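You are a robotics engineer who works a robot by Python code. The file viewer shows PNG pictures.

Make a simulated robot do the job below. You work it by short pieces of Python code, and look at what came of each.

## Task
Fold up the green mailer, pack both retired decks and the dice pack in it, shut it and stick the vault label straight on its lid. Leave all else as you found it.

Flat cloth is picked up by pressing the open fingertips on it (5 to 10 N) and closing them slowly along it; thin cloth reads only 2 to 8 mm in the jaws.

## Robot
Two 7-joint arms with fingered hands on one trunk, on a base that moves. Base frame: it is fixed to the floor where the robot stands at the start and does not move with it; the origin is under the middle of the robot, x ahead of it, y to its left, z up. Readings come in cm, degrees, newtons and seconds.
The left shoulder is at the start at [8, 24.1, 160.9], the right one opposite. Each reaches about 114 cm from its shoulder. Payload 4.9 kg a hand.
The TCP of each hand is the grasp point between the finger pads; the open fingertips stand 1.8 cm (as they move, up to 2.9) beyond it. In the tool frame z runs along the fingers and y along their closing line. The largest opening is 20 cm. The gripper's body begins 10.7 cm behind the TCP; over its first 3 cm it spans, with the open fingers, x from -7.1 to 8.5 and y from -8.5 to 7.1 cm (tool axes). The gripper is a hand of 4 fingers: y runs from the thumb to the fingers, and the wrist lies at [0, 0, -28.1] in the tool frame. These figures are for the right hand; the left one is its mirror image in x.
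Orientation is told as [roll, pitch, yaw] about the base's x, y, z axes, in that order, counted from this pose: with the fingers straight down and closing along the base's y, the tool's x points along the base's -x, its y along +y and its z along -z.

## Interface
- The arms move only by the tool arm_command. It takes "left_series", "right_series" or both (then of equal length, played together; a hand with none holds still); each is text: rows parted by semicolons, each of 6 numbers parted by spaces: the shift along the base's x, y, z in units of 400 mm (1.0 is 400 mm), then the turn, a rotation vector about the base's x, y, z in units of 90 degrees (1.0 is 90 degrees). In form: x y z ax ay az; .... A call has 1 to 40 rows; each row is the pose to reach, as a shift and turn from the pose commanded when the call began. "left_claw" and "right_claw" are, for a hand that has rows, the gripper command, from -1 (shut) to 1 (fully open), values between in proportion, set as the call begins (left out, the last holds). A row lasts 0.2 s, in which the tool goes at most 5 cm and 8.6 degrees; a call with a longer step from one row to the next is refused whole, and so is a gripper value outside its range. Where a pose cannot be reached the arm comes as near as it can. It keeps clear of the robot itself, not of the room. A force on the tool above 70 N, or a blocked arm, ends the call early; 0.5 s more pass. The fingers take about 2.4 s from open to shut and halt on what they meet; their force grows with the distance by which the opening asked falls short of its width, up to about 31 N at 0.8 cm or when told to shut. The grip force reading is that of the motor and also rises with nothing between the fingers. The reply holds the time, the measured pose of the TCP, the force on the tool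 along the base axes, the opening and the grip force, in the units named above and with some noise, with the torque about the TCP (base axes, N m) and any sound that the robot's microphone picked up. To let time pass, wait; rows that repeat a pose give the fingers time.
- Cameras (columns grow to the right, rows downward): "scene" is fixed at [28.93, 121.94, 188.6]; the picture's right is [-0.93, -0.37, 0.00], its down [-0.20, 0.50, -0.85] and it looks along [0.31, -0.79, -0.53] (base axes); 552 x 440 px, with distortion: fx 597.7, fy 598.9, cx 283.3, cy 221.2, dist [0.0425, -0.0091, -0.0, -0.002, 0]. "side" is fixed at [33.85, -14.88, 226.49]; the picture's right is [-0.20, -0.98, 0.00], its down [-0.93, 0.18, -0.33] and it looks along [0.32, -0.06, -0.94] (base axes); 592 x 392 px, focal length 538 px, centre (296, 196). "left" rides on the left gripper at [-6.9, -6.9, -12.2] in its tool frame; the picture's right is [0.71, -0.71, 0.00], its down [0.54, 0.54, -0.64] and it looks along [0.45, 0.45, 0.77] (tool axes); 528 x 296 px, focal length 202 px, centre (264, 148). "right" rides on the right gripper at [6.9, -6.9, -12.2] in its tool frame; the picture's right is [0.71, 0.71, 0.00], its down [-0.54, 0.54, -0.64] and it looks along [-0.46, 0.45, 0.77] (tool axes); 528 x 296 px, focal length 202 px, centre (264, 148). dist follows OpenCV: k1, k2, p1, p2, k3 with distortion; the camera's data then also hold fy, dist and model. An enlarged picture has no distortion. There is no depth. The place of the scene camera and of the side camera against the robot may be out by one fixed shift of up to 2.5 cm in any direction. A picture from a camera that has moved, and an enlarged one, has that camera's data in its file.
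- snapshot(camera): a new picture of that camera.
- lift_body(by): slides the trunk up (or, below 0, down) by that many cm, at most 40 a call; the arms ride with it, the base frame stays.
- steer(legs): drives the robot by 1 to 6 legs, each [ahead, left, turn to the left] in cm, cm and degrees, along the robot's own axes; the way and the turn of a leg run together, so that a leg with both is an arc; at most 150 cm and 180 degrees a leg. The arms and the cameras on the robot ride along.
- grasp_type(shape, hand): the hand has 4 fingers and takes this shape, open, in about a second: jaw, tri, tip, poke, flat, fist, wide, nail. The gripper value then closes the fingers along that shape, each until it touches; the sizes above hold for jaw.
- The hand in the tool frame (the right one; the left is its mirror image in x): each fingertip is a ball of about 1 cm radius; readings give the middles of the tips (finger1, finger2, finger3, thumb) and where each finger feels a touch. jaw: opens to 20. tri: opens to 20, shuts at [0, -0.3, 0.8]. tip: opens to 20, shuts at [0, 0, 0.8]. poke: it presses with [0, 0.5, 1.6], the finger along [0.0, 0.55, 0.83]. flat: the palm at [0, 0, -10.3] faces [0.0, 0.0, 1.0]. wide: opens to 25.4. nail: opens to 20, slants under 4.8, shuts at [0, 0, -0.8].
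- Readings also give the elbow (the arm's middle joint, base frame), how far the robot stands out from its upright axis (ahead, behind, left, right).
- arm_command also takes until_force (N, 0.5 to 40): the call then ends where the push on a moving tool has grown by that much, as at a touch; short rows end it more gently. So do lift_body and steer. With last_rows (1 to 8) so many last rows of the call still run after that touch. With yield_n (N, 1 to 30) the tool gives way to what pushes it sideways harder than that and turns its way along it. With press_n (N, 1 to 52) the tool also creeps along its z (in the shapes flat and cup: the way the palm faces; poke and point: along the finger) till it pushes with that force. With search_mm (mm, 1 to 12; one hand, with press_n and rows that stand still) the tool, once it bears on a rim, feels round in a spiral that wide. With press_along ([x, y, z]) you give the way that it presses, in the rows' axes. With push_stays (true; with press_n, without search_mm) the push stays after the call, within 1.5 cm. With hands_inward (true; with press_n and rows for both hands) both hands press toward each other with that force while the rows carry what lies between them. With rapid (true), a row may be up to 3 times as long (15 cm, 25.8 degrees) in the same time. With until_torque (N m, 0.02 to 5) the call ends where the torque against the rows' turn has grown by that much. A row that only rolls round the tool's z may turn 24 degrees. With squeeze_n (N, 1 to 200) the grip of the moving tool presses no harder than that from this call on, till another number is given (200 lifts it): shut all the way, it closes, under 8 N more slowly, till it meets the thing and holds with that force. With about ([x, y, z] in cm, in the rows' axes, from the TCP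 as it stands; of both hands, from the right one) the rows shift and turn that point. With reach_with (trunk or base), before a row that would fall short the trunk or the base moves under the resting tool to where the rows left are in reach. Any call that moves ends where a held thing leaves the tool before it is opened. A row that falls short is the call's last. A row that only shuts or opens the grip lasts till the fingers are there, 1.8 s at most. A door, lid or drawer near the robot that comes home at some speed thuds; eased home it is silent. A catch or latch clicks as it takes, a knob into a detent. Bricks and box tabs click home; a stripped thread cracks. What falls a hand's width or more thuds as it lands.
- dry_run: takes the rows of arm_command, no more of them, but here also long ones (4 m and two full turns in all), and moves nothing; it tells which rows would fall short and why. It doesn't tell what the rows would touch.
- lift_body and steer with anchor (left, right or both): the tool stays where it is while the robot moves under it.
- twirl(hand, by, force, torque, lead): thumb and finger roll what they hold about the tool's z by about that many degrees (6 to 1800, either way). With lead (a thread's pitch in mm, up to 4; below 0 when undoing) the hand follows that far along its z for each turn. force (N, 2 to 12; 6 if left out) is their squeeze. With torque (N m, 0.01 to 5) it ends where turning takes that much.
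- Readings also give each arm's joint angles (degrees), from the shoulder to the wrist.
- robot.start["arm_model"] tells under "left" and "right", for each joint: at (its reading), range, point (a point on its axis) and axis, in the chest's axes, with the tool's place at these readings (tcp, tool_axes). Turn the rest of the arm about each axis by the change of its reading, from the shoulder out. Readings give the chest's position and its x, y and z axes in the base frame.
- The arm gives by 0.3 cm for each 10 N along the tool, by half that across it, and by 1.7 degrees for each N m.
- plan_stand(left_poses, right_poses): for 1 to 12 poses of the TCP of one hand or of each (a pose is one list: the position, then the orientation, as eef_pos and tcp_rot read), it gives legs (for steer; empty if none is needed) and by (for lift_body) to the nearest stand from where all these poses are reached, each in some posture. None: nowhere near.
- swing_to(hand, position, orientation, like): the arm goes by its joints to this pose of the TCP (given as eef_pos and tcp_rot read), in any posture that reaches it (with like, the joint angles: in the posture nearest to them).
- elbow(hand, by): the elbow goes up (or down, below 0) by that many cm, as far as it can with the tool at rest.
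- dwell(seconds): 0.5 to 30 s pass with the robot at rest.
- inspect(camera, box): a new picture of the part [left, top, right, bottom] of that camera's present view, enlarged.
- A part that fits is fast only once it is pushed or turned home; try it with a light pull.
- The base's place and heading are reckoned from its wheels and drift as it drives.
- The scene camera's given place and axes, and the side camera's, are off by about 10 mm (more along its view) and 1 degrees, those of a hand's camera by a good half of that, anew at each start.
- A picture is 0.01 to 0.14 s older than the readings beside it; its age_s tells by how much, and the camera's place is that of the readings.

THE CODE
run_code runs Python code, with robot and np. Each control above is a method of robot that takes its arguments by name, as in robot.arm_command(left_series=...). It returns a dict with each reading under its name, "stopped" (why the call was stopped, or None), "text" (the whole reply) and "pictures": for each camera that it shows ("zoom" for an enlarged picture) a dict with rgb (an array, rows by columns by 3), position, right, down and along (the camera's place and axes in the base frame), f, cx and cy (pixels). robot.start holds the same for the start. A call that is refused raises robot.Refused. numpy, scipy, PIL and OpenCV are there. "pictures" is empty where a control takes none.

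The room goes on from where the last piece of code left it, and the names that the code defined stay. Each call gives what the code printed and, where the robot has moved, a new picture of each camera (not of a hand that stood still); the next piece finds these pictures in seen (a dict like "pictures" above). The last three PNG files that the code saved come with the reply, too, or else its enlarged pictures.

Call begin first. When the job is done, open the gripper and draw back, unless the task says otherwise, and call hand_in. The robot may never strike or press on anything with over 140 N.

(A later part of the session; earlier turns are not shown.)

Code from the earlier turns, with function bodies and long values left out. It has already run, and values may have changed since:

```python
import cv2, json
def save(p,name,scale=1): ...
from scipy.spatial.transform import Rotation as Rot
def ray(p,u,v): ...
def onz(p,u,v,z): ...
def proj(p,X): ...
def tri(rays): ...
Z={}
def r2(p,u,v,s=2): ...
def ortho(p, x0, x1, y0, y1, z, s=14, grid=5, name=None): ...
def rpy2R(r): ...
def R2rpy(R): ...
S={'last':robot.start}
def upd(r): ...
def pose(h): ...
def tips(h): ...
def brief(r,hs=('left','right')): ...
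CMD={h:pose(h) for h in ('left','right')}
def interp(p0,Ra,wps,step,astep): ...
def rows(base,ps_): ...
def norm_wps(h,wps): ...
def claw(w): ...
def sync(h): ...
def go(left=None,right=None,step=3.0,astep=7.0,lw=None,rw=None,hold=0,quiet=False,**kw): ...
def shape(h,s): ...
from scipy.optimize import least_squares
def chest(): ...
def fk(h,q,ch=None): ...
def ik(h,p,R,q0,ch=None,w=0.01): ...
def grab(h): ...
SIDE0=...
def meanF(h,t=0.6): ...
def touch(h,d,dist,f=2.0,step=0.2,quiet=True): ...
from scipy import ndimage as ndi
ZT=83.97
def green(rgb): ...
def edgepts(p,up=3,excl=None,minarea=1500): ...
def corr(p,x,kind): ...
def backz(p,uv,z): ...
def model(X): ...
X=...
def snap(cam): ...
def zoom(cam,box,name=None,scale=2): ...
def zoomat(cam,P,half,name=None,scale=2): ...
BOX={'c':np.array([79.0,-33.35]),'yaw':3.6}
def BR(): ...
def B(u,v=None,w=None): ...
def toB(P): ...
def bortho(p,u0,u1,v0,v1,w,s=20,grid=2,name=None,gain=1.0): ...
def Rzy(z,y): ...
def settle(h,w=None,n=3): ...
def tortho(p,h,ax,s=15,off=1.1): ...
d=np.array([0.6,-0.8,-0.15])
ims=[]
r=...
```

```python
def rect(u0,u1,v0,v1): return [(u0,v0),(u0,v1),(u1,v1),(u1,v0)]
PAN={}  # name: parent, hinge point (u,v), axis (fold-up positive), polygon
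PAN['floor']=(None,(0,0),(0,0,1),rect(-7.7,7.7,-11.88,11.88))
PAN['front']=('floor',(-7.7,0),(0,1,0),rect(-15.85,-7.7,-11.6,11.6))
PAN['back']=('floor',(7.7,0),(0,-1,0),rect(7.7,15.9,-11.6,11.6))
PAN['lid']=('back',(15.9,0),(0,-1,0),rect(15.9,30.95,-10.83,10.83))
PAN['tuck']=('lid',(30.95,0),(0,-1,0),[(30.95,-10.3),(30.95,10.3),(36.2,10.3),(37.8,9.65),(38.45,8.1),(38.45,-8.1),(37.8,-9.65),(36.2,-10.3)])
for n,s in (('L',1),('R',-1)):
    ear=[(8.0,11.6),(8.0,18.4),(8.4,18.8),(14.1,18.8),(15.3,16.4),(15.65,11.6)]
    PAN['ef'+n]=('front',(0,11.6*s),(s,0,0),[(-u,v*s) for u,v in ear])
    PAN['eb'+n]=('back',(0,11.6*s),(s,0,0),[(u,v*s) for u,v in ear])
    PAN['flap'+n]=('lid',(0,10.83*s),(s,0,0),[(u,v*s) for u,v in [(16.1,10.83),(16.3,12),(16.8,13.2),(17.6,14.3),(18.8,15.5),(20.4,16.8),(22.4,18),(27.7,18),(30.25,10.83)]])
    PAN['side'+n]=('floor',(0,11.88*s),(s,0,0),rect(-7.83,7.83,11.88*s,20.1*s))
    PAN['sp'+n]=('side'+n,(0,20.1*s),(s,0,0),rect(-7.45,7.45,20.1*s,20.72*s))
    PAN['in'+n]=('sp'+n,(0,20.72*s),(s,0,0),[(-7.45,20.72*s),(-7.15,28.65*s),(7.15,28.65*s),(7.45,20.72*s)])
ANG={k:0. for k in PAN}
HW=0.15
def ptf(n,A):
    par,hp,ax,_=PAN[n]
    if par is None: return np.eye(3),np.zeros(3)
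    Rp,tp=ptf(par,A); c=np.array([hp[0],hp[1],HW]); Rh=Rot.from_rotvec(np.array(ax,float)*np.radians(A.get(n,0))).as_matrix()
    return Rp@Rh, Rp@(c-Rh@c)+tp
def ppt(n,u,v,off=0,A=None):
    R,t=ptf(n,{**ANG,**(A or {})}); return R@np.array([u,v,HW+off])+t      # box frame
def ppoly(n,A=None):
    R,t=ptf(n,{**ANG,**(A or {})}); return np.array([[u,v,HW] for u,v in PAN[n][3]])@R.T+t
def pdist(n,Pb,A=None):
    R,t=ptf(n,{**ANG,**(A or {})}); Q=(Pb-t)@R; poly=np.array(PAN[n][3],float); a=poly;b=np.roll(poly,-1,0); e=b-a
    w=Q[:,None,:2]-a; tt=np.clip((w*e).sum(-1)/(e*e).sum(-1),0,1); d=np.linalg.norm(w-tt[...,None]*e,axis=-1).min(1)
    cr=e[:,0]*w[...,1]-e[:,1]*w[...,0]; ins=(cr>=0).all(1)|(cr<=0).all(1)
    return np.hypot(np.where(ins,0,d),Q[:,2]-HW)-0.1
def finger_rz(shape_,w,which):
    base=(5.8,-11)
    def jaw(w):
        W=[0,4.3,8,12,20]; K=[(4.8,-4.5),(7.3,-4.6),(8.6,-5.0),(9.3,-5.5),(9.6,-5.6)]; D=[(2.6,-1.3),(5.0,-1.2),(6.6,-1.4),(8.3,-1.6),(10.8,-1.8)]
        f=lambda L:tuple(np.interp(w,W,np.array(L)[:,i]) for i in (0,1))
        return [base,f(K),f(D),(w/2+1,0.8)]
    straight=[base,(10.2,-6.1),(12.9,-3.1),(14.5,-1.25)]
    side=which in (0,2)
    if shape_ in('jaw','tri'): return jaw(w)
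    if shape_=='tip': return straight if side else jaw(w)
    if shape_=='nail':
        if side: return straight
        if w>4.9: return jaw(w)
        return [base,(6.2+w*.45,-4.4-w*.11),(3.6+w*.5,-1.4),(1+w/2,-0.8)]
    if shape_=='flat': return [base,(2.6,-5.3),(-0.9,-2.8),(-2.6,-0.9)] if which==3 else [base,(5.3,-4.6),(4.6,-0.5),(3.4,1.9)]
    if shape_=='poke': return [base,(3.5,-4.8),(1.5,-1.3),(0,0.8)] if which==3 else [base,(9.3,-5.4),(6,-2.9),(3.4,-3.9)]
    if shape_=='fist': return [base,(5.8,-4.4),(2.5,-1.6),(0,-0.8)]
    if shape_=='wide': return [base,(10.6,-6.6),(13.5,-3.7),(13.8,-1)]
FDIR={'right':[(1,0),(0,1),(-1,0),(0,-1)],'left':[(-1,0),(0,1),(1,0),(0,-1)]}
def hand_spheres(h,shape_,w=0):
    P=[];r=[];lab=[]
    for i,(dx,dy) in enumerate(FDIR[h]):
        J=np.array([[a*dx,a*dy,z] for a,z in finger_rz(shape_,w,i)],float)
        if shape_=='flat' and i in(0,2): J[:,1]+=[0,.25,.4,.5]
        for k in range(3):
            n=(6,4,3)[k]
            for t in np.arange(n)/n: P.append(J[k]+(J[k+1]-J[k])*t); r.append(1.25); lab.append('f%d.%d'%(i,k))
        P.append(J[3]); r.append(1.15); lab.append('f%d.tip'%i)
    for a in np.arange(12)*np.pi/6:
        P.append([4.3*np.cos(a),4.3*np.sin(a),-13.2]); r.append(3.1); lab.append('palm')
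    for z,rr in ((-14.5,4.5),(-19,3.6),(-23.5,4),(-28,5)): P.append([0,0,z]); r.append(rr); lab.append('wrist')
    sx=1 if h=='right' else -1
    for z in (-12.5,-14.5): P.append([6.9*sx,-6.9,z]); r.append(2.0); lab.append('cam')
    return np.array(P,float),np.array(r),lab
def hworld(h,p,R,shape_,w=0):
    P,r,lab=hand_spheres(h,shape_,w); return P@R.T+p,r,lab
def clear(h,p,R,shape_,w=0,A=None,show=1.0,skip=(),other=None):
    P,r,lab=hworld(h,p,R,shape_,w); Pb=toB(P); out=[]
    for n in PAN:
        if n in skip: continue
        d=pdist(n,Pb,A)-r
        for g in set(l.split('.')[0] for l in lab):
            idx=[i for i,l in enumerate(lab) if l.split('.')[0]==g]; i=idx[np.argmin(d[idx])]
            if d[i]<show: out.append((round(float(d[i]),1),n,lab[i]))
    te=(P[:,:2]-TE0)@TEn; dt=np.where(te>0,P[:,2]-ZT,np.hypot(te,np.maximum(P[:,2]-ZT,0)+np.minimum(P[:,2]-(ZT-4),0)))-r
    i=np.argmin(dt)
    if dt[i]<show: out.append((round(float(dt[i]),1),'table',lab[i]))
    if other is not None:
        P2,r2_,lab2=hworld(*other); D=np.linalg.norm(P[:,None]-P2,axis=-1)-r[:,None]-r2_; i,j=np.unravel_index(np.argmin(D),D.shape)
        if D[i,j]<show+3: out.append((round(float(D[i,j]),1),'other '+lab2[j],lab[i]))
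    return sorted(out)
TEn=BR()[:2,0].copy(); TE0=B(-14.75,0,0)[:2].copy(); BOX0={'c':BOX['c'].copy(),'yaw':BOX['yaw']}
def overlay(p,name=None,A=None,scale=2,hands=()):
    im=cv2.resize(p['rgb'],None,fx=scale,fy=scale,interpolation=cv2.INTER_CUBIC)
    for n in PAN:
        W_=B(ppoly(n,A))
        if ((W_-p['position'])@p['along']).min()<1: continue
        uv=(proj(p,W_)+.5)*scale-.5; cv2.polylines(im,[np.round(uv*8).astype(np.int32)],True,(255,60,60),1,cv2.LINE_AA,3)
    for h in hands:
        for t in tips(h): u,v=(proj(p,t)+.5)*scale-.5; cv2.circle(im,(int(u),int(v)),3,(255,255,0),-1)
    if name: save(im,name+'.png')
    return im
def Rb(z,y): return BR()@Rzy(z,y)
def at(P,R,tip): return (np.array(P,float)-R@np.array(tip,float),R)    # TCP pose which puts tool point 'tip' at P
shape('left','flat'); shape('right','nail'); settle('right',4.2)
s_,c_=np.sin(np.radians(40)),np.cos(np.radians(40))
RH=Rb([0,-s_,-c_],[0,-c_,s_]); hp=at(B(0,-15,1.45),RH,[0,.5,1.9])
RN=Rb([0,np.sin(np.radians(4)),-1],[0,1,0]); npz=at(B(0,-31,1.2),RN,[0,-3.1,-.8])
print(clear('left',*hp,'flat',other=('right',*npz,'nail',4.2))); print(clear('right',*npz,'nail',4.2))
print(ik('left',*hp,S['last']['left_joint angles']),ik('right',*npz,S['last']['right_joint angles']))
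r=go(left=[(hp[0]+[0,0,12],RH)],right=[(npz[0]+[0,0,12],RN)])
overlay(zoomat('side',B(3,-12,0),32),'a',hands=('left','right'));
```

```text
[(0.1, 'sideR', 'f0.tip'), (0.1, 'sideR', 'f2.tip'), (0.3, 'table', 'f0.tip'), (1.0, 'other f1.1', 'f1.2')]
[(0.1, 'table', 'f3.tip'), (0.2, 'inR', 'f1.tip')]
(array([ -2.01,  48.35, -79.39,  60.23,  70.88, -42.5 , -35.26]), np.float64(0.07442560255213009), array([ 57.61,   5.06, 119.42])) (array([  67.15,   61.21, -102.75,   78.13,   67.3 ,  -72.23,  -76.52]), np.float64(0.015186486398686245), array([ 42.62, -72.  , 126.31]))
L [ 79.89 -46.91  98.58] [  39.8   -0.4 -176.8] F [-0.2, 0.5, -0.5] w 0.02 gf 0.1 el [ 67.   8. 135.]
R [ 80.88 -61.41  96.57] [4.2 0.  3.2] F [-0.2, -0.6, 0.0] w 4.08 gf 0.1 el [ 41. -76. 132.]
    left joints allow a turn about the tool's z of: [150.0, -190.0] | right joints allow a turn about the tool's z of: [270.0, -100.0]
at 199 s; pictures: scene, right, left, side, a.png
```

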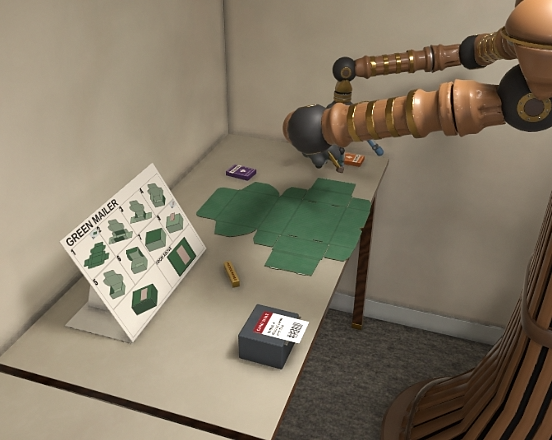

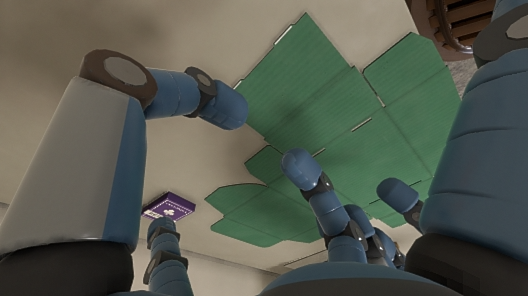

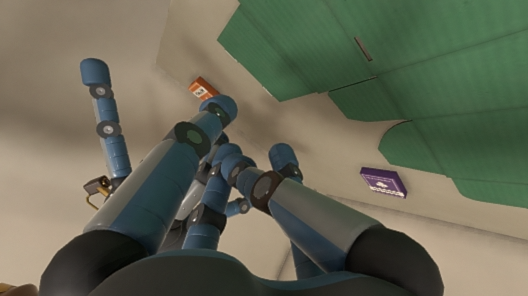

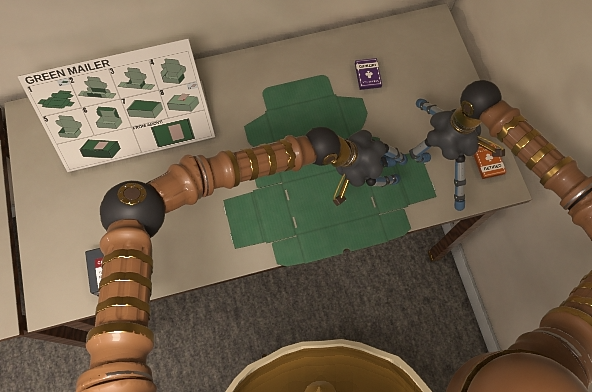

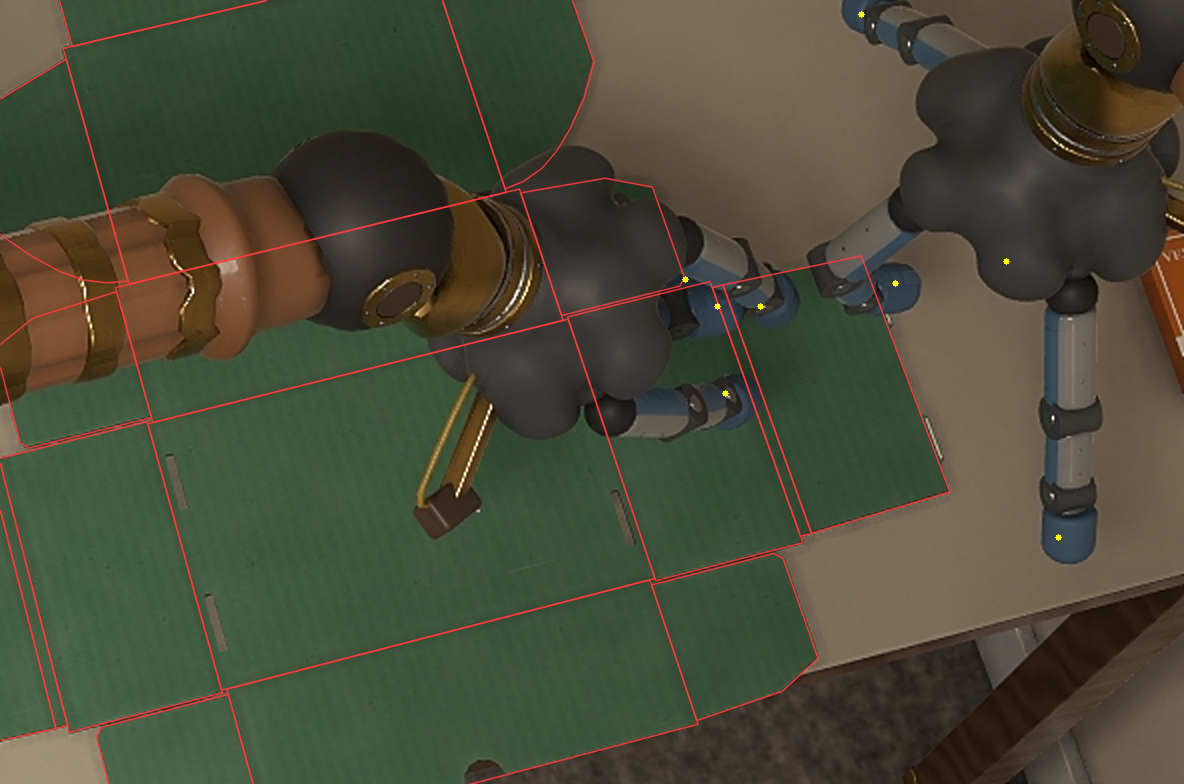

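```python
def hold_down(h,P,R,tip,f=5,above=2.0):
    p,_=at(P,R,tip)
    go(**{h:[(p+[0,0,above],R),p+[0,0,0.4]]},quiet=True)
    r=go(**{h:[(None,None)]},hold=6,press_n=f,press_along=[0,0,-1],push_stays=True); return r
hold_down('left',B(0,-8.5,1.45),RH,[0,.5,1.9])
go(right=[npz[0]+[0,0,0.7]],quiet=True)
r=go(right=[(None,None)],hold=7,press_n=2,press_along=[0,0,-1]); print(toB(tips('right')))
zoom('right',[170,60,340,200],'a')
r=go(right=[CMD['right'][0]+BR()@[0,2.0,0]],step=0.2,press_n=2,press_along=[0,0,-1],hold=2); print(toB(tips('right')))
zoom('right',[170,60,340,200],'b');
```

```text
L [ 79.46 -40.31  86.57] [  40.1    0.1 -176.7] F [-0.3, 2.1, 5.0] w 19.54 gf 0.1 el [ 63.  12. 127.]
    left_mean force: [0.0, 1.21, 2.87] | left_still pressing with: 5 | left_touch: [-, -, [3.53, -0.12, 3.02], -] | right_mean force: [0.18, -0.18, -0.08] | left joints allow a turn about the tool's z of: [140.0, -200.0]
R [ 80.9  -61.16  84.6 ] [ 4.3 -0.1  3.7] F [0.3, 0.4, 0.0] w 4.08 gf 0.0 el [ 42. -72. 126.]
    left_mean force: [-0.05, -0.56, 5.26] | left_still pressing with: 5 | left_touch: [-, -, [3.59, -0.25, 2.94], -] | right_mean force: [0.21, -0.09, -0.08] | right joints allow a turn about the tool's z of: [270.0, -100.0]
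[[-14.35 -27.83   1.87]
 [  0.28 -24.71   1.64]
 [ 14.85 -27.7    1.95]
 [  0.25 -30.69   1.05]]
R [ 80.74 -59.47  84.45] [ 4.  -0.2  3.7] F [0.2, -1.8, 2.8] w 4.23 gf 0.0 el [ 42. -72. 126.]
    left_mean force: [-0.88, 2.25, 5.49] | left_still pressing with: 5 | left_touch: [-, -, [3.51, -0.25, 3.01], -] | right_mean force: [0.01, -2.82, 2.93] | right_touch: [-, -, -, [0.04, -2.94, 0.11]] | right joints allow a turn about the tool's z of: [270.0, -100.0]
[[-14.41 -26.12   1.69]
 [  0.23 -23.01   1.47]
 [ 14.79 -25.99   1.82]
 [  0.21 -29.07   1.  ]]
at 209 s; pictures: scene, right, left, side, a.png, b.png
```

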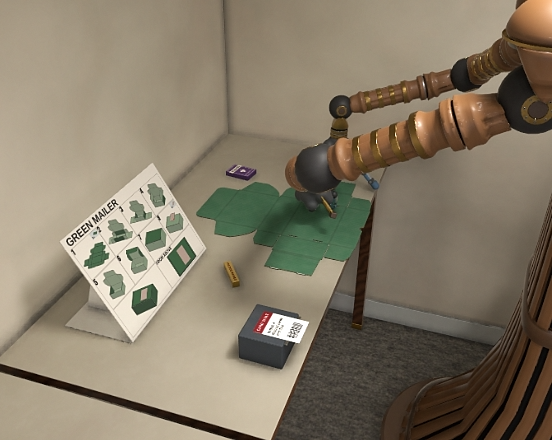

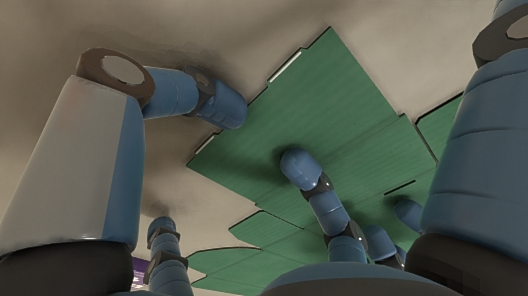

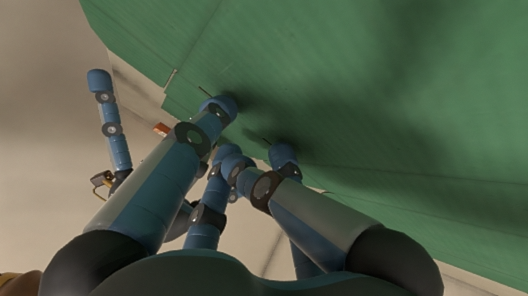

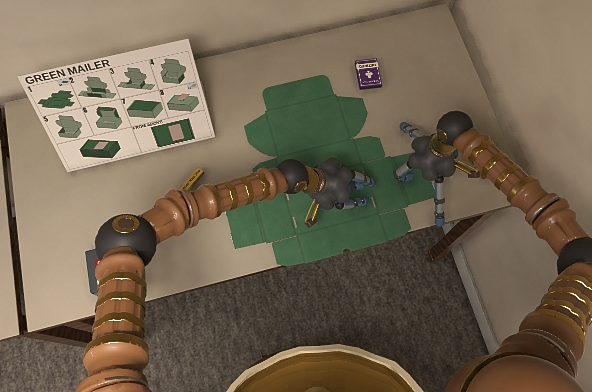

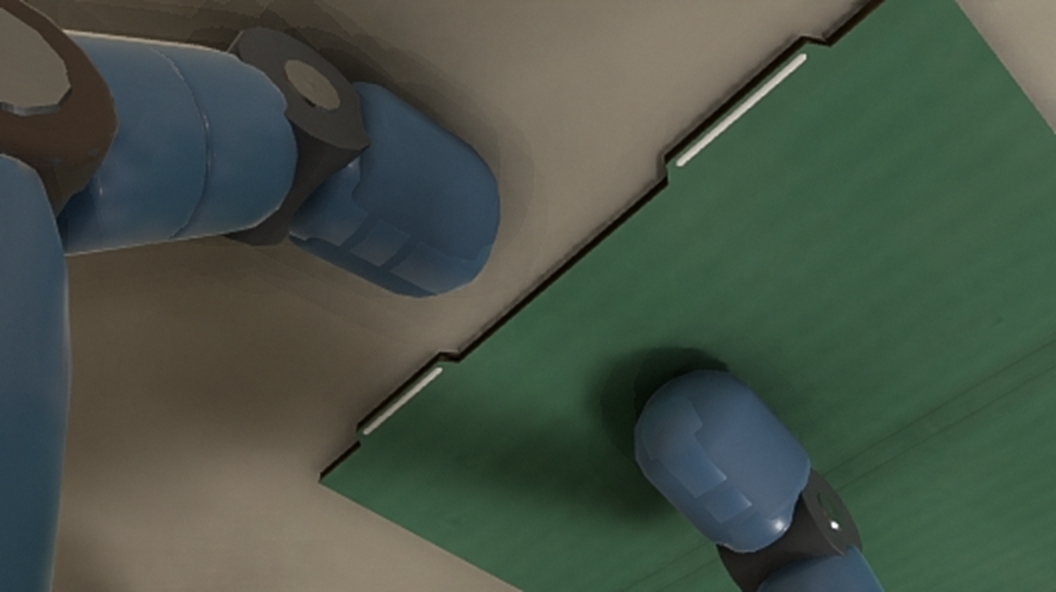

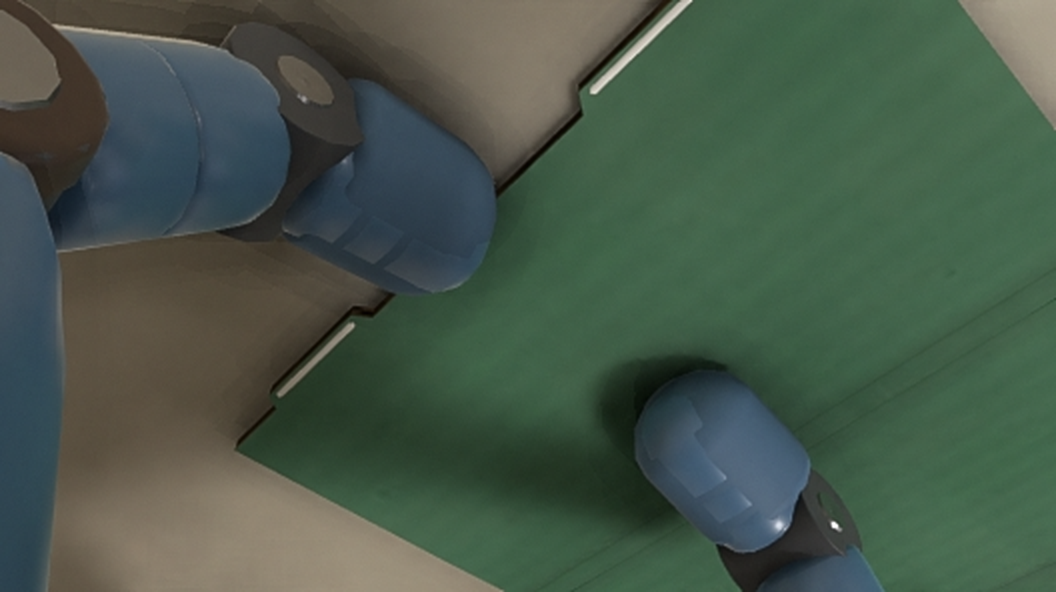

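```python
r=go(right=[CMD['right'][0]+BR()@[0,0.15,1.6]],step=0.2,hold=3); print(toB(tips('right')))
overlay(zoom('right',[150,10,400,200]),'a')
overlay(zoomat('scene',B(0,-24,0),14),'b');
```

```text
R [ 80.64 -59.29  85.89] [4.2 0.  3.6] F [-0.2, -3.1, -0.3] w 4.12 gf 0.1 el [ 42. -72. 126.]
    left_mean force: [0.44, 0.85, 4.52] | left_still pressing with: 5 | left_touch: [-, -, [3.66, -0.19, 3.04], -] | right_mean force: [-0.19, -2.66, -0.22] | right_touch: [-, -, -, [-0.36, -2.42, 0.08]] | right joints allow a turn about the tool's z of: [270.0, -100.0]
[[-14.49 -25.91   3.18]
 [  0.15 -22.83   2.92]
 [ 14.71 -25.84   3.21]
 [  0.11 -28.85   2.45]]
at 212 s; pictures: scene, right, side, a.png, b.png
```

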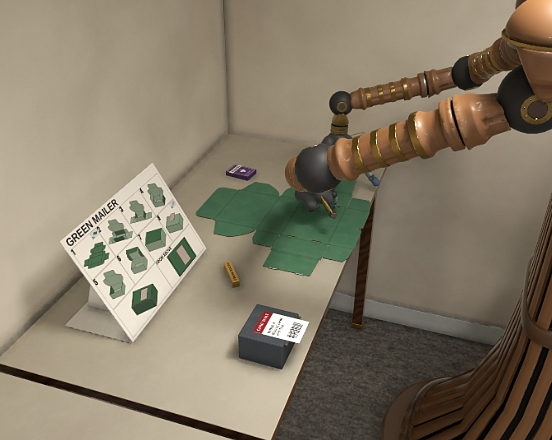

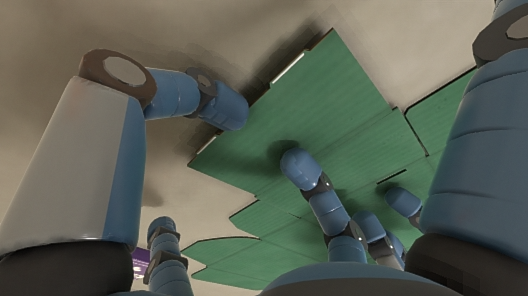

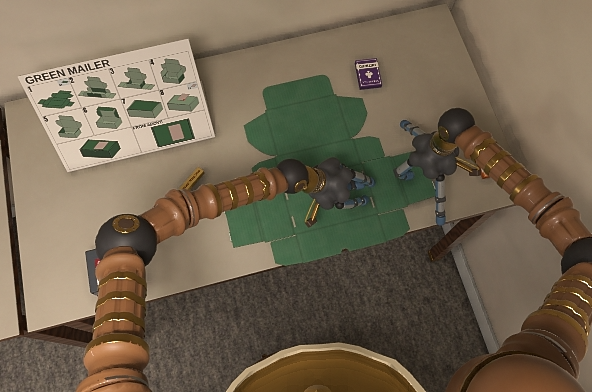

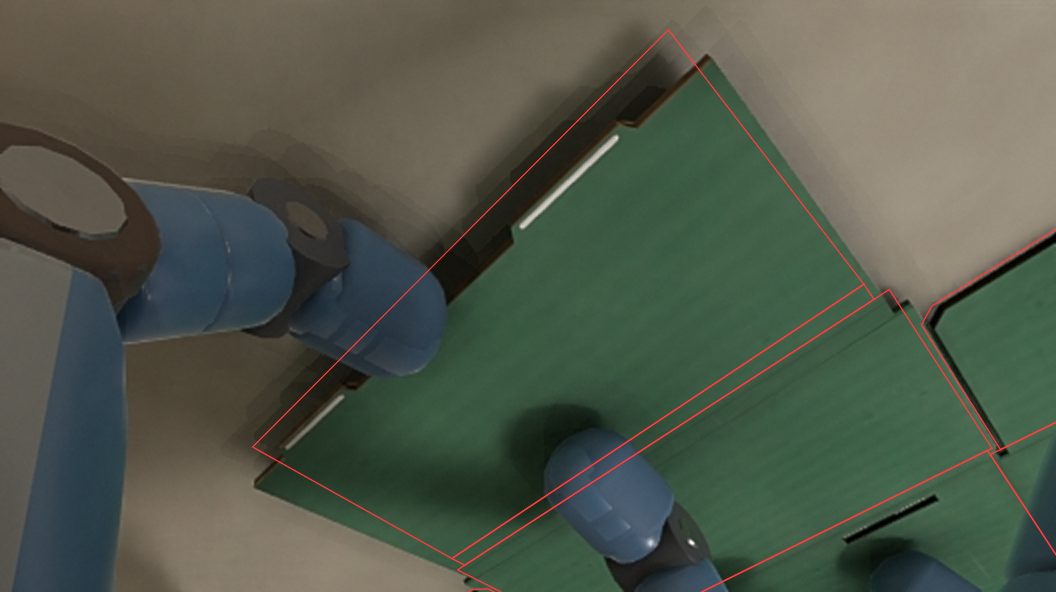

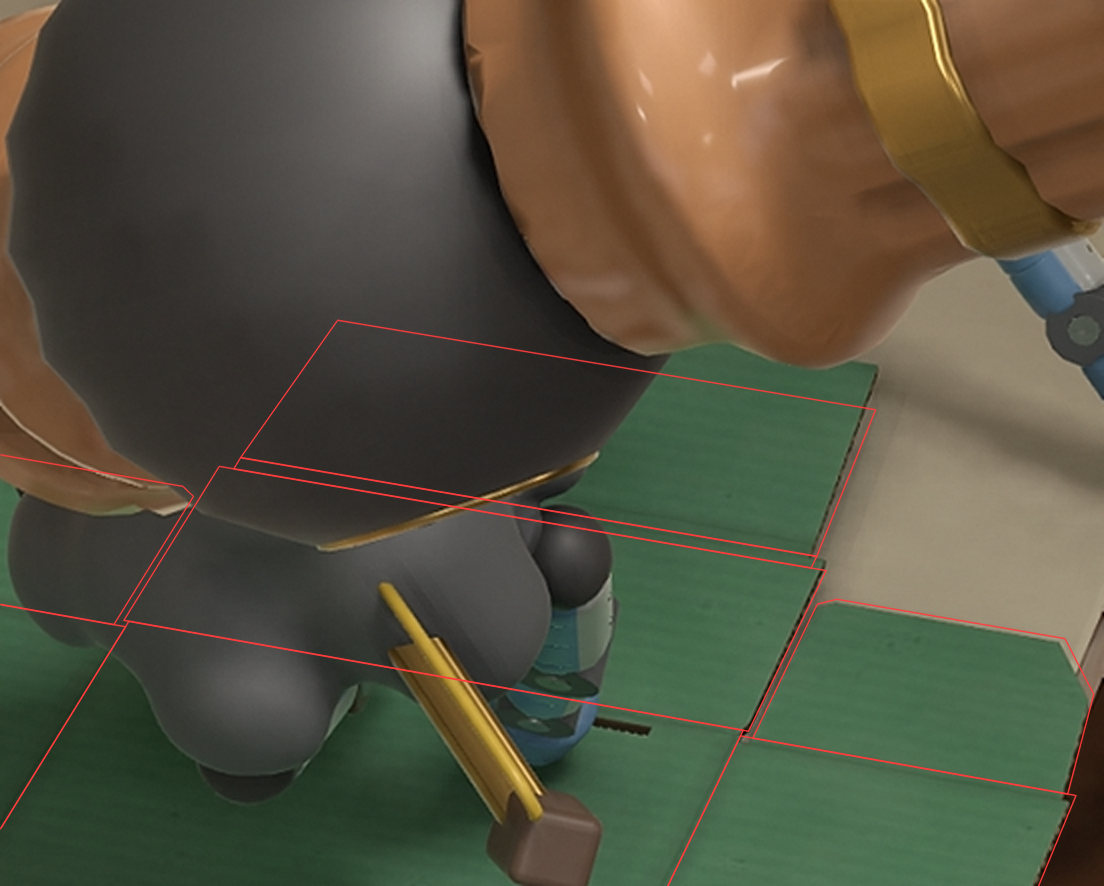

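```python
print(meanF('right',2))
go(right=[CMD['right'][0]+BR()@[0,-0.15,-1.3],CMD['right'][0]+BR()@[0,-1.8,-1.3]],step=0.3,quiet=True)
print(meanF('right',2))
go(right=[CMD['right'][0]+[0,0,8],[72,-68,104]],quiet=True)
sync('left'); go(left=[CMD['left'][0]+[0,0,5]],quiet=True)
overlay(zoomat('side',B(0,-20,0),16),'a')
RV=Rb([0,0,-1],[0,-1,0])
hold_down('left',B(3,0,1.45),RV,[0,1.5,1.9],f=8,above=5)
r=go(left=[CMD['left'][0]+BR()@[-5,6,0]],step=0.5,hold=2,press_n=8,press_along=[0,0,-1])
go(left=[CMD['left'][0]+[0,0,10],[70,12,112]],quiet=True);
```

```text
[-0.53 -1.85 -0.17]
[0.09 0.14 0.05]
L [ 81.72 -32.05  87.25] [   0.1   -0.3 -176.5] F [-0.3, 0.2, 8.3] w 19.54 gf 0.0 el [ 66.   1. 137.]
    left_mean force: [-0.44, -0.51, 7.05] | left_still pressing with: 8 | left_touch: [-, [0.0, 3.67, 2.38], [3.52, -0.18, 3.0], -] | right_mean force: [0.22, -0.2, 0.12] | left joints allow a turn about the tool's z of: [150.0, -190.0]
L [ 76.38 -26.35  87.28] [   0.3   -0.4 -176.4] F [0.9, -2.7, 7.2] w 19.54 gf 0.0 el [ 67.   8. 138.]
    left_mean force: [1.46, -2.15, 8.28] | left_touch: [-, [-0.29, 3.77, 2.98], [3.49, -0.29, 3.01], -] | right_mean force: [-0.04, 0.2, 0.2] | left joints allow a turn about the tool's z of: [160.0, -180.0]
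at 235 s; pictures: scene, right, left, side, a.png
```

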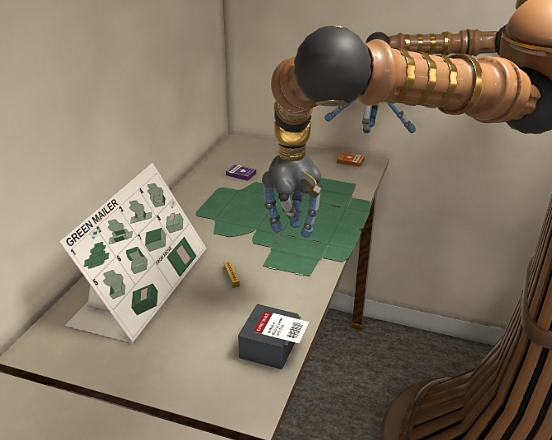

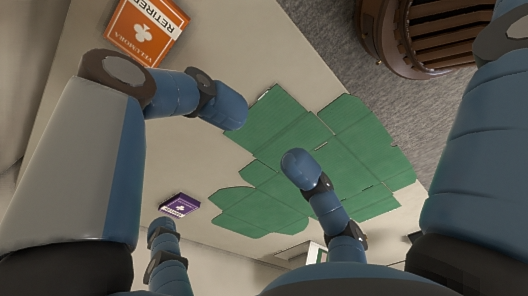

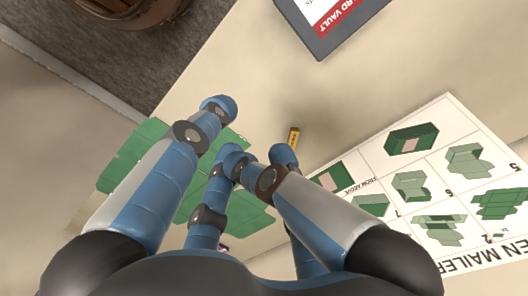

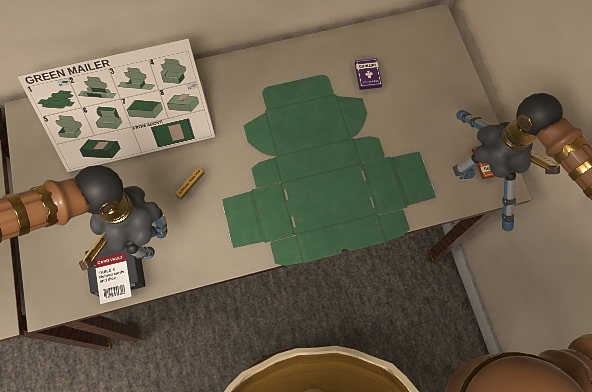

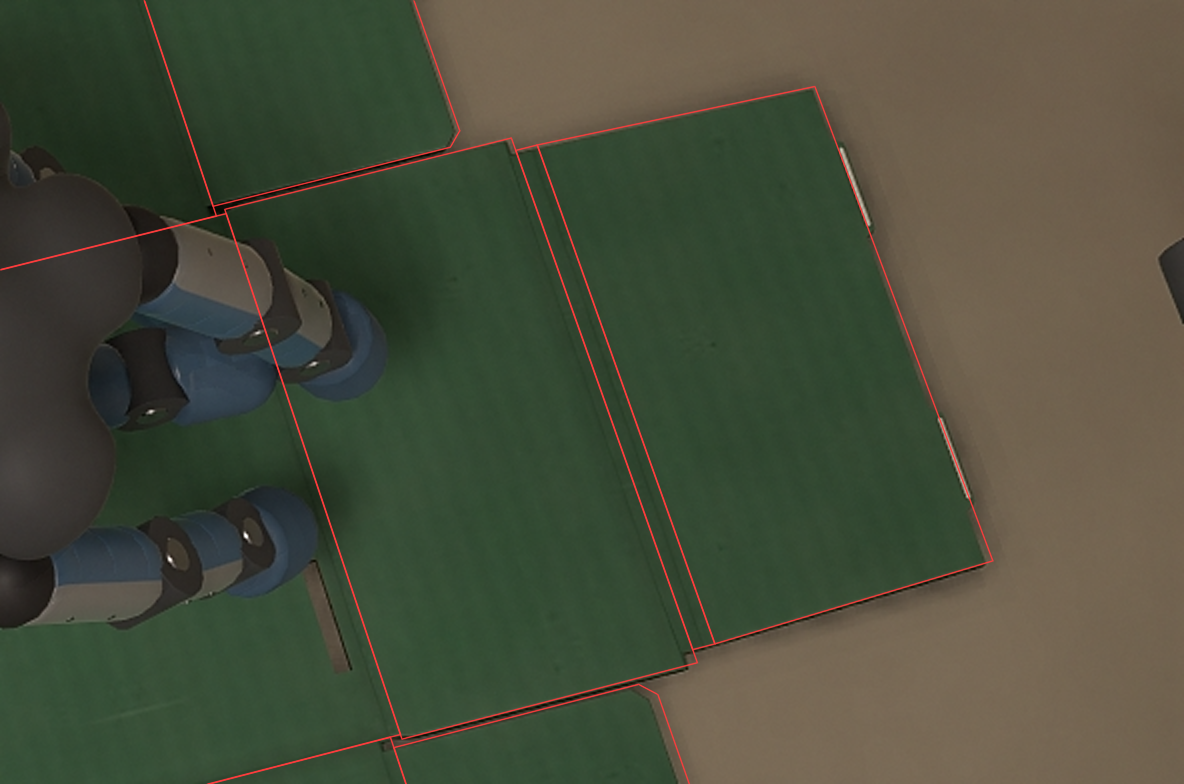

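```python
def outline(A=None,panels=None,ds=0.5):
    out=[]
    for n in (panels or PAN):
        poly=np.array(PAN[n][3],float); c=poly.mean(0)
        for a,b in zip(poly,np.roll(poly,-1,0)):
            L=np.linalg.norm(b-a); k=max(1,int(L/ds)); t=(b-a)/L; nn=np.array([t[1],-t[0]]); nn*=np.sign(nn@(a-c))
            for s in (np.arange(k)+.5)/k: out.append((n,a+(b-a)*s,t,nn))
    return out
def fit(pics,free=(),pose_=True,panels=None,rng=(1.2,0.7,0.4,0.25),apply=True,verbose=True):
    OL=outline(panels=panels); nm=np.array([o[0] for o in OL]); U=np.array([o[1] for o in OL]); Tn=np.array([o[2] for o in OL]); Nn=np.array([o[3] for o in OL])
    x=np.r_[BOX['c'],BOX['yaw'],[ANG[k] for k in free]]; x0=x.copy()
    def world(x,UU):
        A={**ANG,**dict(zip(free,x[3:]))}; P=np.zeros((len(UU),3))
        for n in set(nm):
            R,t=ptf(n,A); i=nm==n; P[i]=np.c_[UU[i],np.full(i.sum(),HW)]@R.T+t
        return P@Rot.from_euler('z',x[2],degrees=True).as_matrix().T+np.r_[x[:2],ZT]
    G=[]
    for p in pics:
        gr,gb=green(cv2.GaussianBlur(p['rgb'],(0,0),0.7)); G.append((gr,gb))
    for rg in rng:
        obs=[]
        for p,(gr,gb) in zip(pics,G):
            W0=world(x,U); dep=(W0-p['position'])@p['along']; a=proj(p,W0); t=proj(p,world(x,U+Tn*.1))-a; t/=np.linalg.norm(t,axis=1)[:,None]+1e-9
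            n=np.c_[t[:,1],-t[:,0]]; n*=np.sign(((proj(p,world(x,U+Nn*.1))-a)*n).sum(1))[:,None]
            sc=p['f']/np.maximum(dep,1); ss=np.linspace(-1,1,41)
            Q=a[:,None]+n[:,None]*(ss[None]*(rg*sc+2.5)[:,None])[...,None]; H,W=gr.shape
            ins=(dep>2)&(Q[...,0].min(1)>0)&(Q[...,1].min(1)>0)&(Q[...,0].max(1)<W-1)&(Q[...,1].max(1)<H-1)
            g=ndi.map_coordinates(gr,[Q[...,1],Q[...,0]],order=1); b=ndi.map_coordinates(gb,[Q[...,1],Q[...,0]],order=1)
            for i in np.where(ins)[0]:
                if b[i].min()<-0.03: continue
                m=g[i]>0.075; tr=np.where(m[:-1]&~m[1:])[0]
                if len(tr)!=1 or not m[0] or m[-1]: continue
                k=tr[0]; f_=(g[i,k]-0.075)/(g[i,k]-g[i,k+1]); obs.append((id(p),i,Q[i,k]+(Q[i,k+1]-Q[i,k])*f_,n[i],sc[i]))
        grp=[(p,np.array([o[1] for o in obs if o[0]==id(p)]),np.array([o[2] for o in obs if o[0]==id(p)]),np.array([o[3] for o in obs if o[0]==id(p)]),np.array([o[4] for o in obs if o[0]==id(p)])) for p in pics]
        grp=[g for g in grp if len(g[1])]
        if not grp: print('no edges'); return
        def f(x):
            W0=world(x,U); return np.r_[np.concatenate([((proj(p,W0[i])-q)*n).sum(1)/sc for p,i,q,n,sc in grp]),(x-x0)[:3]*(0.02 if pose_ else 50),(x-x0)[3:]*0.002]
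        s=least_squares(f,x,loss='cauchy',f_scale=0.08 if rg<0.5 else 0.3); x=s.x
    res=s.fun[:-len(x)]; idx=np.concatenate([g[1] for g in grp])
    if verbose: print('fit c',x[:2],'yaw %.2f'%x[2],{k:round(float(v),1) for k,v in zip(free,x[3:])},'n',len(res),'med %.3f'%np.median(abs(res)),{str(n):int((nm[idx]==n).sum()) for n in set(nm[idx])})
    if apply:
        BOX['c']=x[:2].copy();BOX['yaw']=float(x[2]); ANG.update({k:float(v) for k,v in zip(free,x[3:])})
def fitpts(obs,free=(),pose_=False,apply=True):
    """obs: (pic, panel, (u,v), (px,py) in the 2x picture)"""
    x0=np.r_[BOX['c'],BOX['yaw'],[ANG[k] for k in free]]
    def f(x):
        A=dict(zip(free,x[3:])); Rz=Rot.from_euler('z',x[2],degrees=True).as_matrix(); o=[]
        for p,n,uv,px in obs:
            P=Rz@ppt(n,*uv,A=A)+np.r_[x[:2],ZT]; o.append((proj(p,P)-((np.array(px)+.5)/2-.5))*((P-p['position'])@p['along'])/p['f'])
        return np.r_[np.concatenate(o),(x-x0)[:3]*(0.02 if pose_ else 50),(x-x0)[3:]*0.001]
    s=least_squares(f,x0);x=s.x; print('fit c',x[:2],'yaw %.2f'%x[2],{k:round(float(v),1) for k,v in zip(free,x[3:])},'res',s.fun[:-len(x)])
    if apply: BOX['c']=x[:2].copy();BOX['yaw']=float(x[2]); ANG.update({k:float(v) for k,v in zip(free,x[3:])})
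p=zoomat('side',B(8,0,0),40); fit([p])
def tilt(dirv,t):
    """hand leaning by t degrees away from dirv (box frame); tool y toward dirv"""
    d=np.array(dirv,float);d/=np.linalg.norm(d); s,c=np.sin(np.radians(t)),np.cos(np.radians(t)); zz=np.array([0,0,1.])
    return Rb(d*s-zz*c,d*c+zz*s)
PT=[0,0,.8]; FT=[0,.5,1.9]
RH=tilt([-0.35,-1,0],40); HP=(3.0,7,1.45); hp=at(B(*HP),RH,FT)
def fw(th,r,v=-6,off=1.15): return at(B(ppt('front',-7.7-r,v,-off,{'front':th})),tilt([1,0,0],np.interp(th,[0,20,90],[50,45,0])),PT)
for th,r_ in [(0,8.7),(10,8.2),(25,6.6),(45,6.5),(70,6.5),(90,6.5),(110,6.5),(130,6.5)]:
    A={'front':th}; q=fw(th,r_); print(th,clear('right',*q,'poke',A=A,other=('left',*hp,'flat')),clear('left',*hp,'flat',A=A,skip=('floor',)))
print(robot.dry_run(right_series=rows(CMD['right'],[(fw(0,11)[0]+[0,0,8],fw(0,11)[1]),fw(0,11),fw(0,8.7),fw(45,6.5),fw(90,6.5)]))['text'])
```

```text
fit c [ 79.07 -33.3 ] yaw 3.32 {} n 441 med 0.074 {'inR': 58, 'spR': 3, 'lid': 8, 'tuck': 45, 'flapR': 41, 'flapL': 41, 'spL': 2, 'sideR': 22, 'efR': 25, 'ebL': 25, 'ebR': 26, 'efL': 17, 'back': 3, 'front': 45, 'sideL': 22, 'inL': 58}
0 [(0.0, 'front', 'f3.tip'), (0.4, 'table', 'f3.tip')] [(0.3, 'table', 'f0.tip'), (0.7, 'back', 'f2.tip')]
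10 [(-0.1, 'front', 'f3.tip'), (0.0, 'table', 'f3.tip')] [(0.3, 'table', 'f0.tip'), (0.7, 'back', 'f2.tip')]
25 [(-0.1, 'front', 'f3.tip'), (0.5, 'front', 'f0.2'), (0.6, 'front', 'f2.2'), (0.7, 'efR', 'f2.2'), (0.7, 'table', 'f3.tip')] [(0.3, 'table', 'f0.tip'), (0.7, 'back', 'f2.tip')]
45 [(-0.1, 'front', 'f3.tip'), (0.6, 'front', 'f0.2'), (0.6, 'front', 'f2.2'), (0.8, 'efR', 'f2.2')] [(0.3, 'table', 'f0.tip'), (0.7, 'back', 'f2.tip')]
70 [(-0.1, 'front', 'f3.tip'), (0.8, 'front', 'f0.2'), (0.8, 'front', 'f2.2'), (1.0, 'efR', 'f2.2')] [(0.3, 'table', 'f0.tip'), (0.7, 'back', 'f2.tip')]
90 [(-0.1, 'front', 'f3.tip')] [(0.3, 'table', 'f0.tip'), (0.7, 'back', 'f2.tip')]
110 [(-0.1, 'front', 'f3.tip')] [(0.3, 'table', 'f0.tip'), (0.7, 'back', 'f2.tip')]
130 [(-0.1, 'front', 'f3.tip')] [(0.3, 'table', 'f0.tip'), (0.7, 'back', 'f2.tip'), (0.7, 'efL', 'f0.1'), (0.8, 'front', 'f0.1')]
right hand would fall short: row 5 (row 5: joint 1 at its end (1 is at the shoulder); short by 0.5 cm and 3.0 degrees; another posture of the arm reaches the last pose; with reach_with the robot looks for a place from which the rows are in reach)
right fingertips at the last pose, as now bent (base frame): [[69.8, -25.0, 92.6], [73.6, -39.5, 92.1], [71.4, -54.2, 92.5], [67.5, -39.8, 92.1]]
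at 235 s; pictures: scene, side, 205_zoom.png
```

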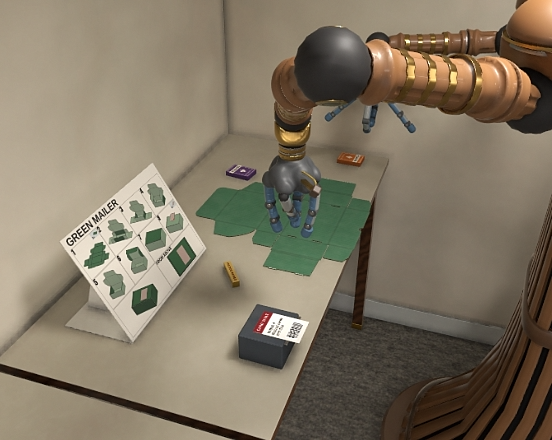

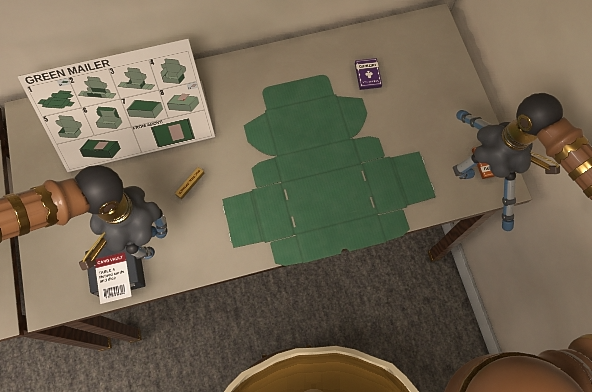

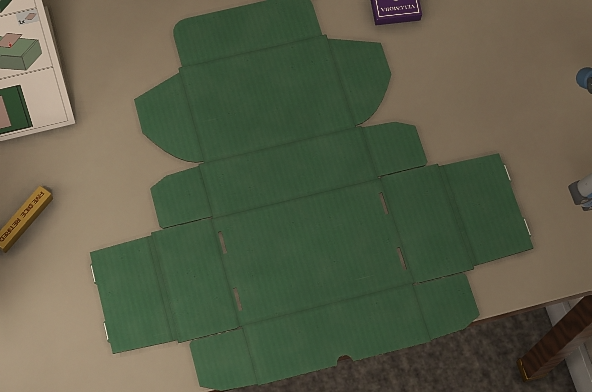

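```python
shape('right','poke')
hold_down('left',B(*HP),RH,FT,f=6,above=8)
q=fw(0,11)
r=go(right=[(q[0]+[0,-8,12],q[1]),(q[0]+[0,0,6],q[1]),q]); print(r['right_joint angles'],toB(tips('right')))
path=[fw(0,8.55),fw(8,8.45),fw(15,7.6),fw(25,6.6)]+[fw(t,6.5) for t in range(35,131,10)]
print(robot.dry_run(right_series=rows(CMD['right'],path))['text'])
overlay(zoom('right',[150,30,400,230]),'a',hands=('right',));
```

```text
L [ 82.23 -24.55  86.49] [ 39.7   0.2 164. ] F [-1.3, -0.3, 6.9] w 0.0 gf 0.0 el [ 61.  20. 126.]
    left_mean force: [-0.14, 0.07, 5.07] | left_still pressing with: 6 | left_touch: [[-3.59, -0.01, 3.01], -, [3.4, -0.08, 2.9], -] | right_mean force: [-0.08, -0.04, -0.2] | left joints allow a turn about the tool's z of: [90.0, -270.0]
R [ 60.06 -39.89  83.43] [ 50.1   0.3 -86.5] F [0.8, 0.1, 0.0] w 0.0 gf 0.1 el [ 22.  -7. 117.]
    left_still pressing with: 6 | left_touch: [[-3.5, 0.02, 3.09], -, [3.78, -0.18, 2.91], -] | right joints allow a turn about the tool's z of: [280.0, -20.0]
[83.7, -49.3, -19.6, 121.0, 37.8, -64.4, -89.6] [[-22.26  -2.12   1.85]
 [-20.14  -5.54   4.59]
 [-22.25  -8.96   1.88]
 [-18.76  -5.48  -1.07]]
right hand would fall short: row 11, 12, 13, 14 (row 11: joint 1 at its end (1 is at the shoulder); short by 1.0 cm and 3.0 degrees; another posture of the arm reaches the last pose; with reach_with the robot looks for a place from which the rows are in reach)
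right fingertips at the last pose, as now bent (base frame): [[74.3, -36.0, 94.6], [77.9, -39.2, 94.7], [74.7, -42.9, 94.5], [74.5, -39.4, 89.9]]
at 250 s; pictures: scene, right, left, side, a.png
```

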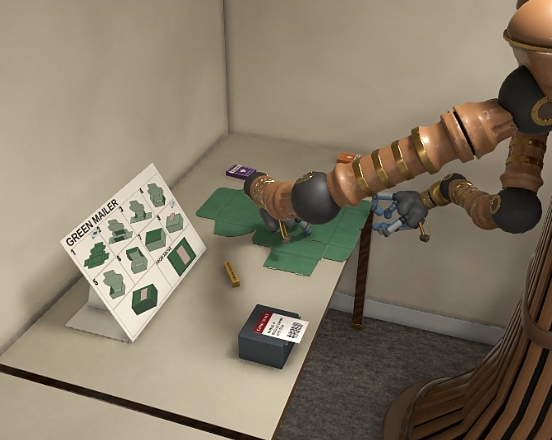

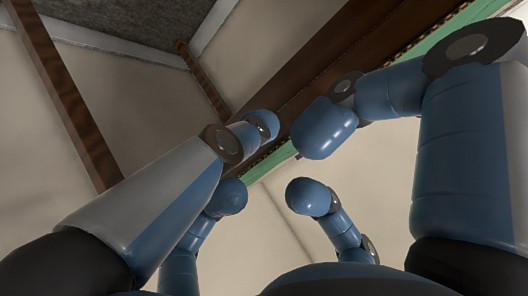

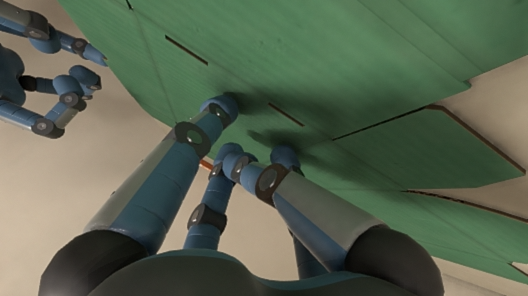

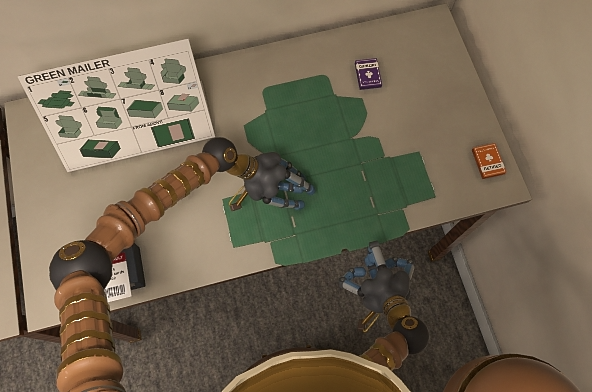

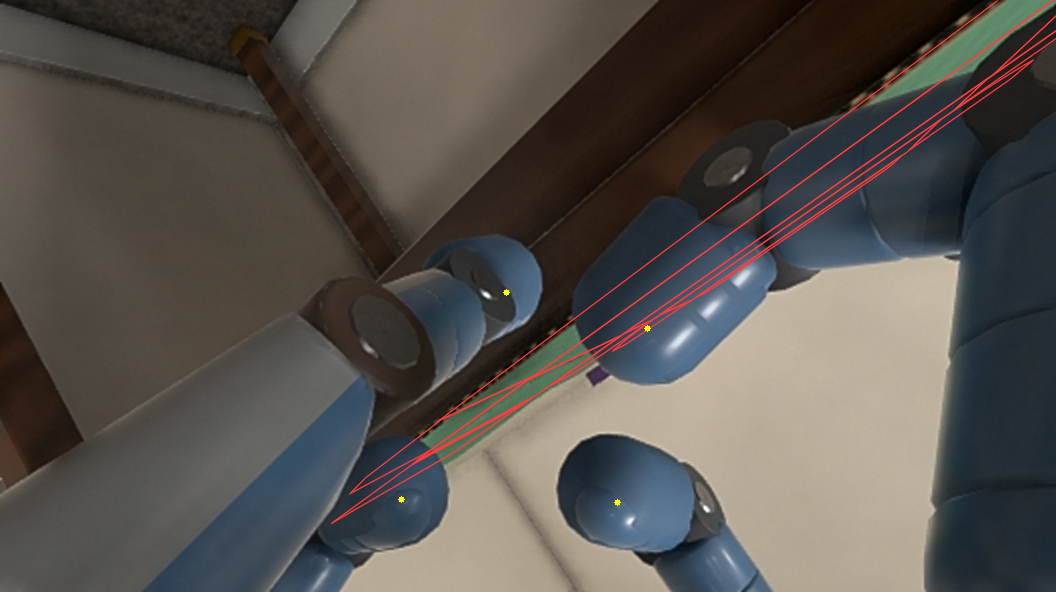

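```python
def fw(th,r,v=-6,off=1.15): return at(B(ppt('front',-7.7-r,v,-off,{'front':th})),tilt([1,0,0],np.interp(th,[0,20,90],[50,45,30])),PT)
path=[fw(0,8.55),fw(8,8.45),fw(15,7.6),fw(25,6.6)]+[fw(t,6.5) for t in range(35,131,10)]
print(robot.dry_run(right_series=rows(CMD['right'],path))['text'])
for th in (45,90,130): print(th,clear('right',*fw(th,6.5),'poke',A={'front':th},other=('left',*hp,'flat')))
r=go(right=[fw(-1,8.55),fw(8,8.45),fw(15,7.7),fw(25,6.6)],step=0.4,astep=2,hold=2); print(meanF('right',2))
overlay(zoomat('side',B(-8,0,2),24),'a',A={'front':25});
```

```text
every row is in reach
right fingertips at the last pose, as now bent (base frame): [[72.0, -36.1, 93.9], [75.1, -39.4, 95.7], [72.4, -43.0, 93.9], [74.5, -39.4, 89.9]]
45 [(-0.1, 'front', 'f3.tip'), (0.8, 'front', 'f0.2'), (0.9, 'front', 'f2.2')]
90 [(-0.1, 'front', 'f3.tip')]
130 [(-0.1, 'front', 'f3.tip')]
  off target right [-0.75  0.25 -0.28]
R [ 63.97 -39.89  86.16] [ 42.9   0.3 -86.7] F [-22.6, 0.2, -3.2] w 0.0 gf 0.0 el [ 24.  -7. 116.]
    left_mean force: [2.26, -0.54, 7.14] | left_still pressing with: 6 | left_touch: [[-3.77, 0.1, 2.96], -, [4.03, -0.32, 3.04], -] | right_mean force: [-20.83, 0.56, -1.7] | right_touch: [-, -, -, [0.06, -0.9, 2.12]] | right joints allow a turn about the tool's z of: [270.0, -20.0]
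[-24.96   0.31  -8.72]
at 256 s; pictures: scene, right, side, a.png
```

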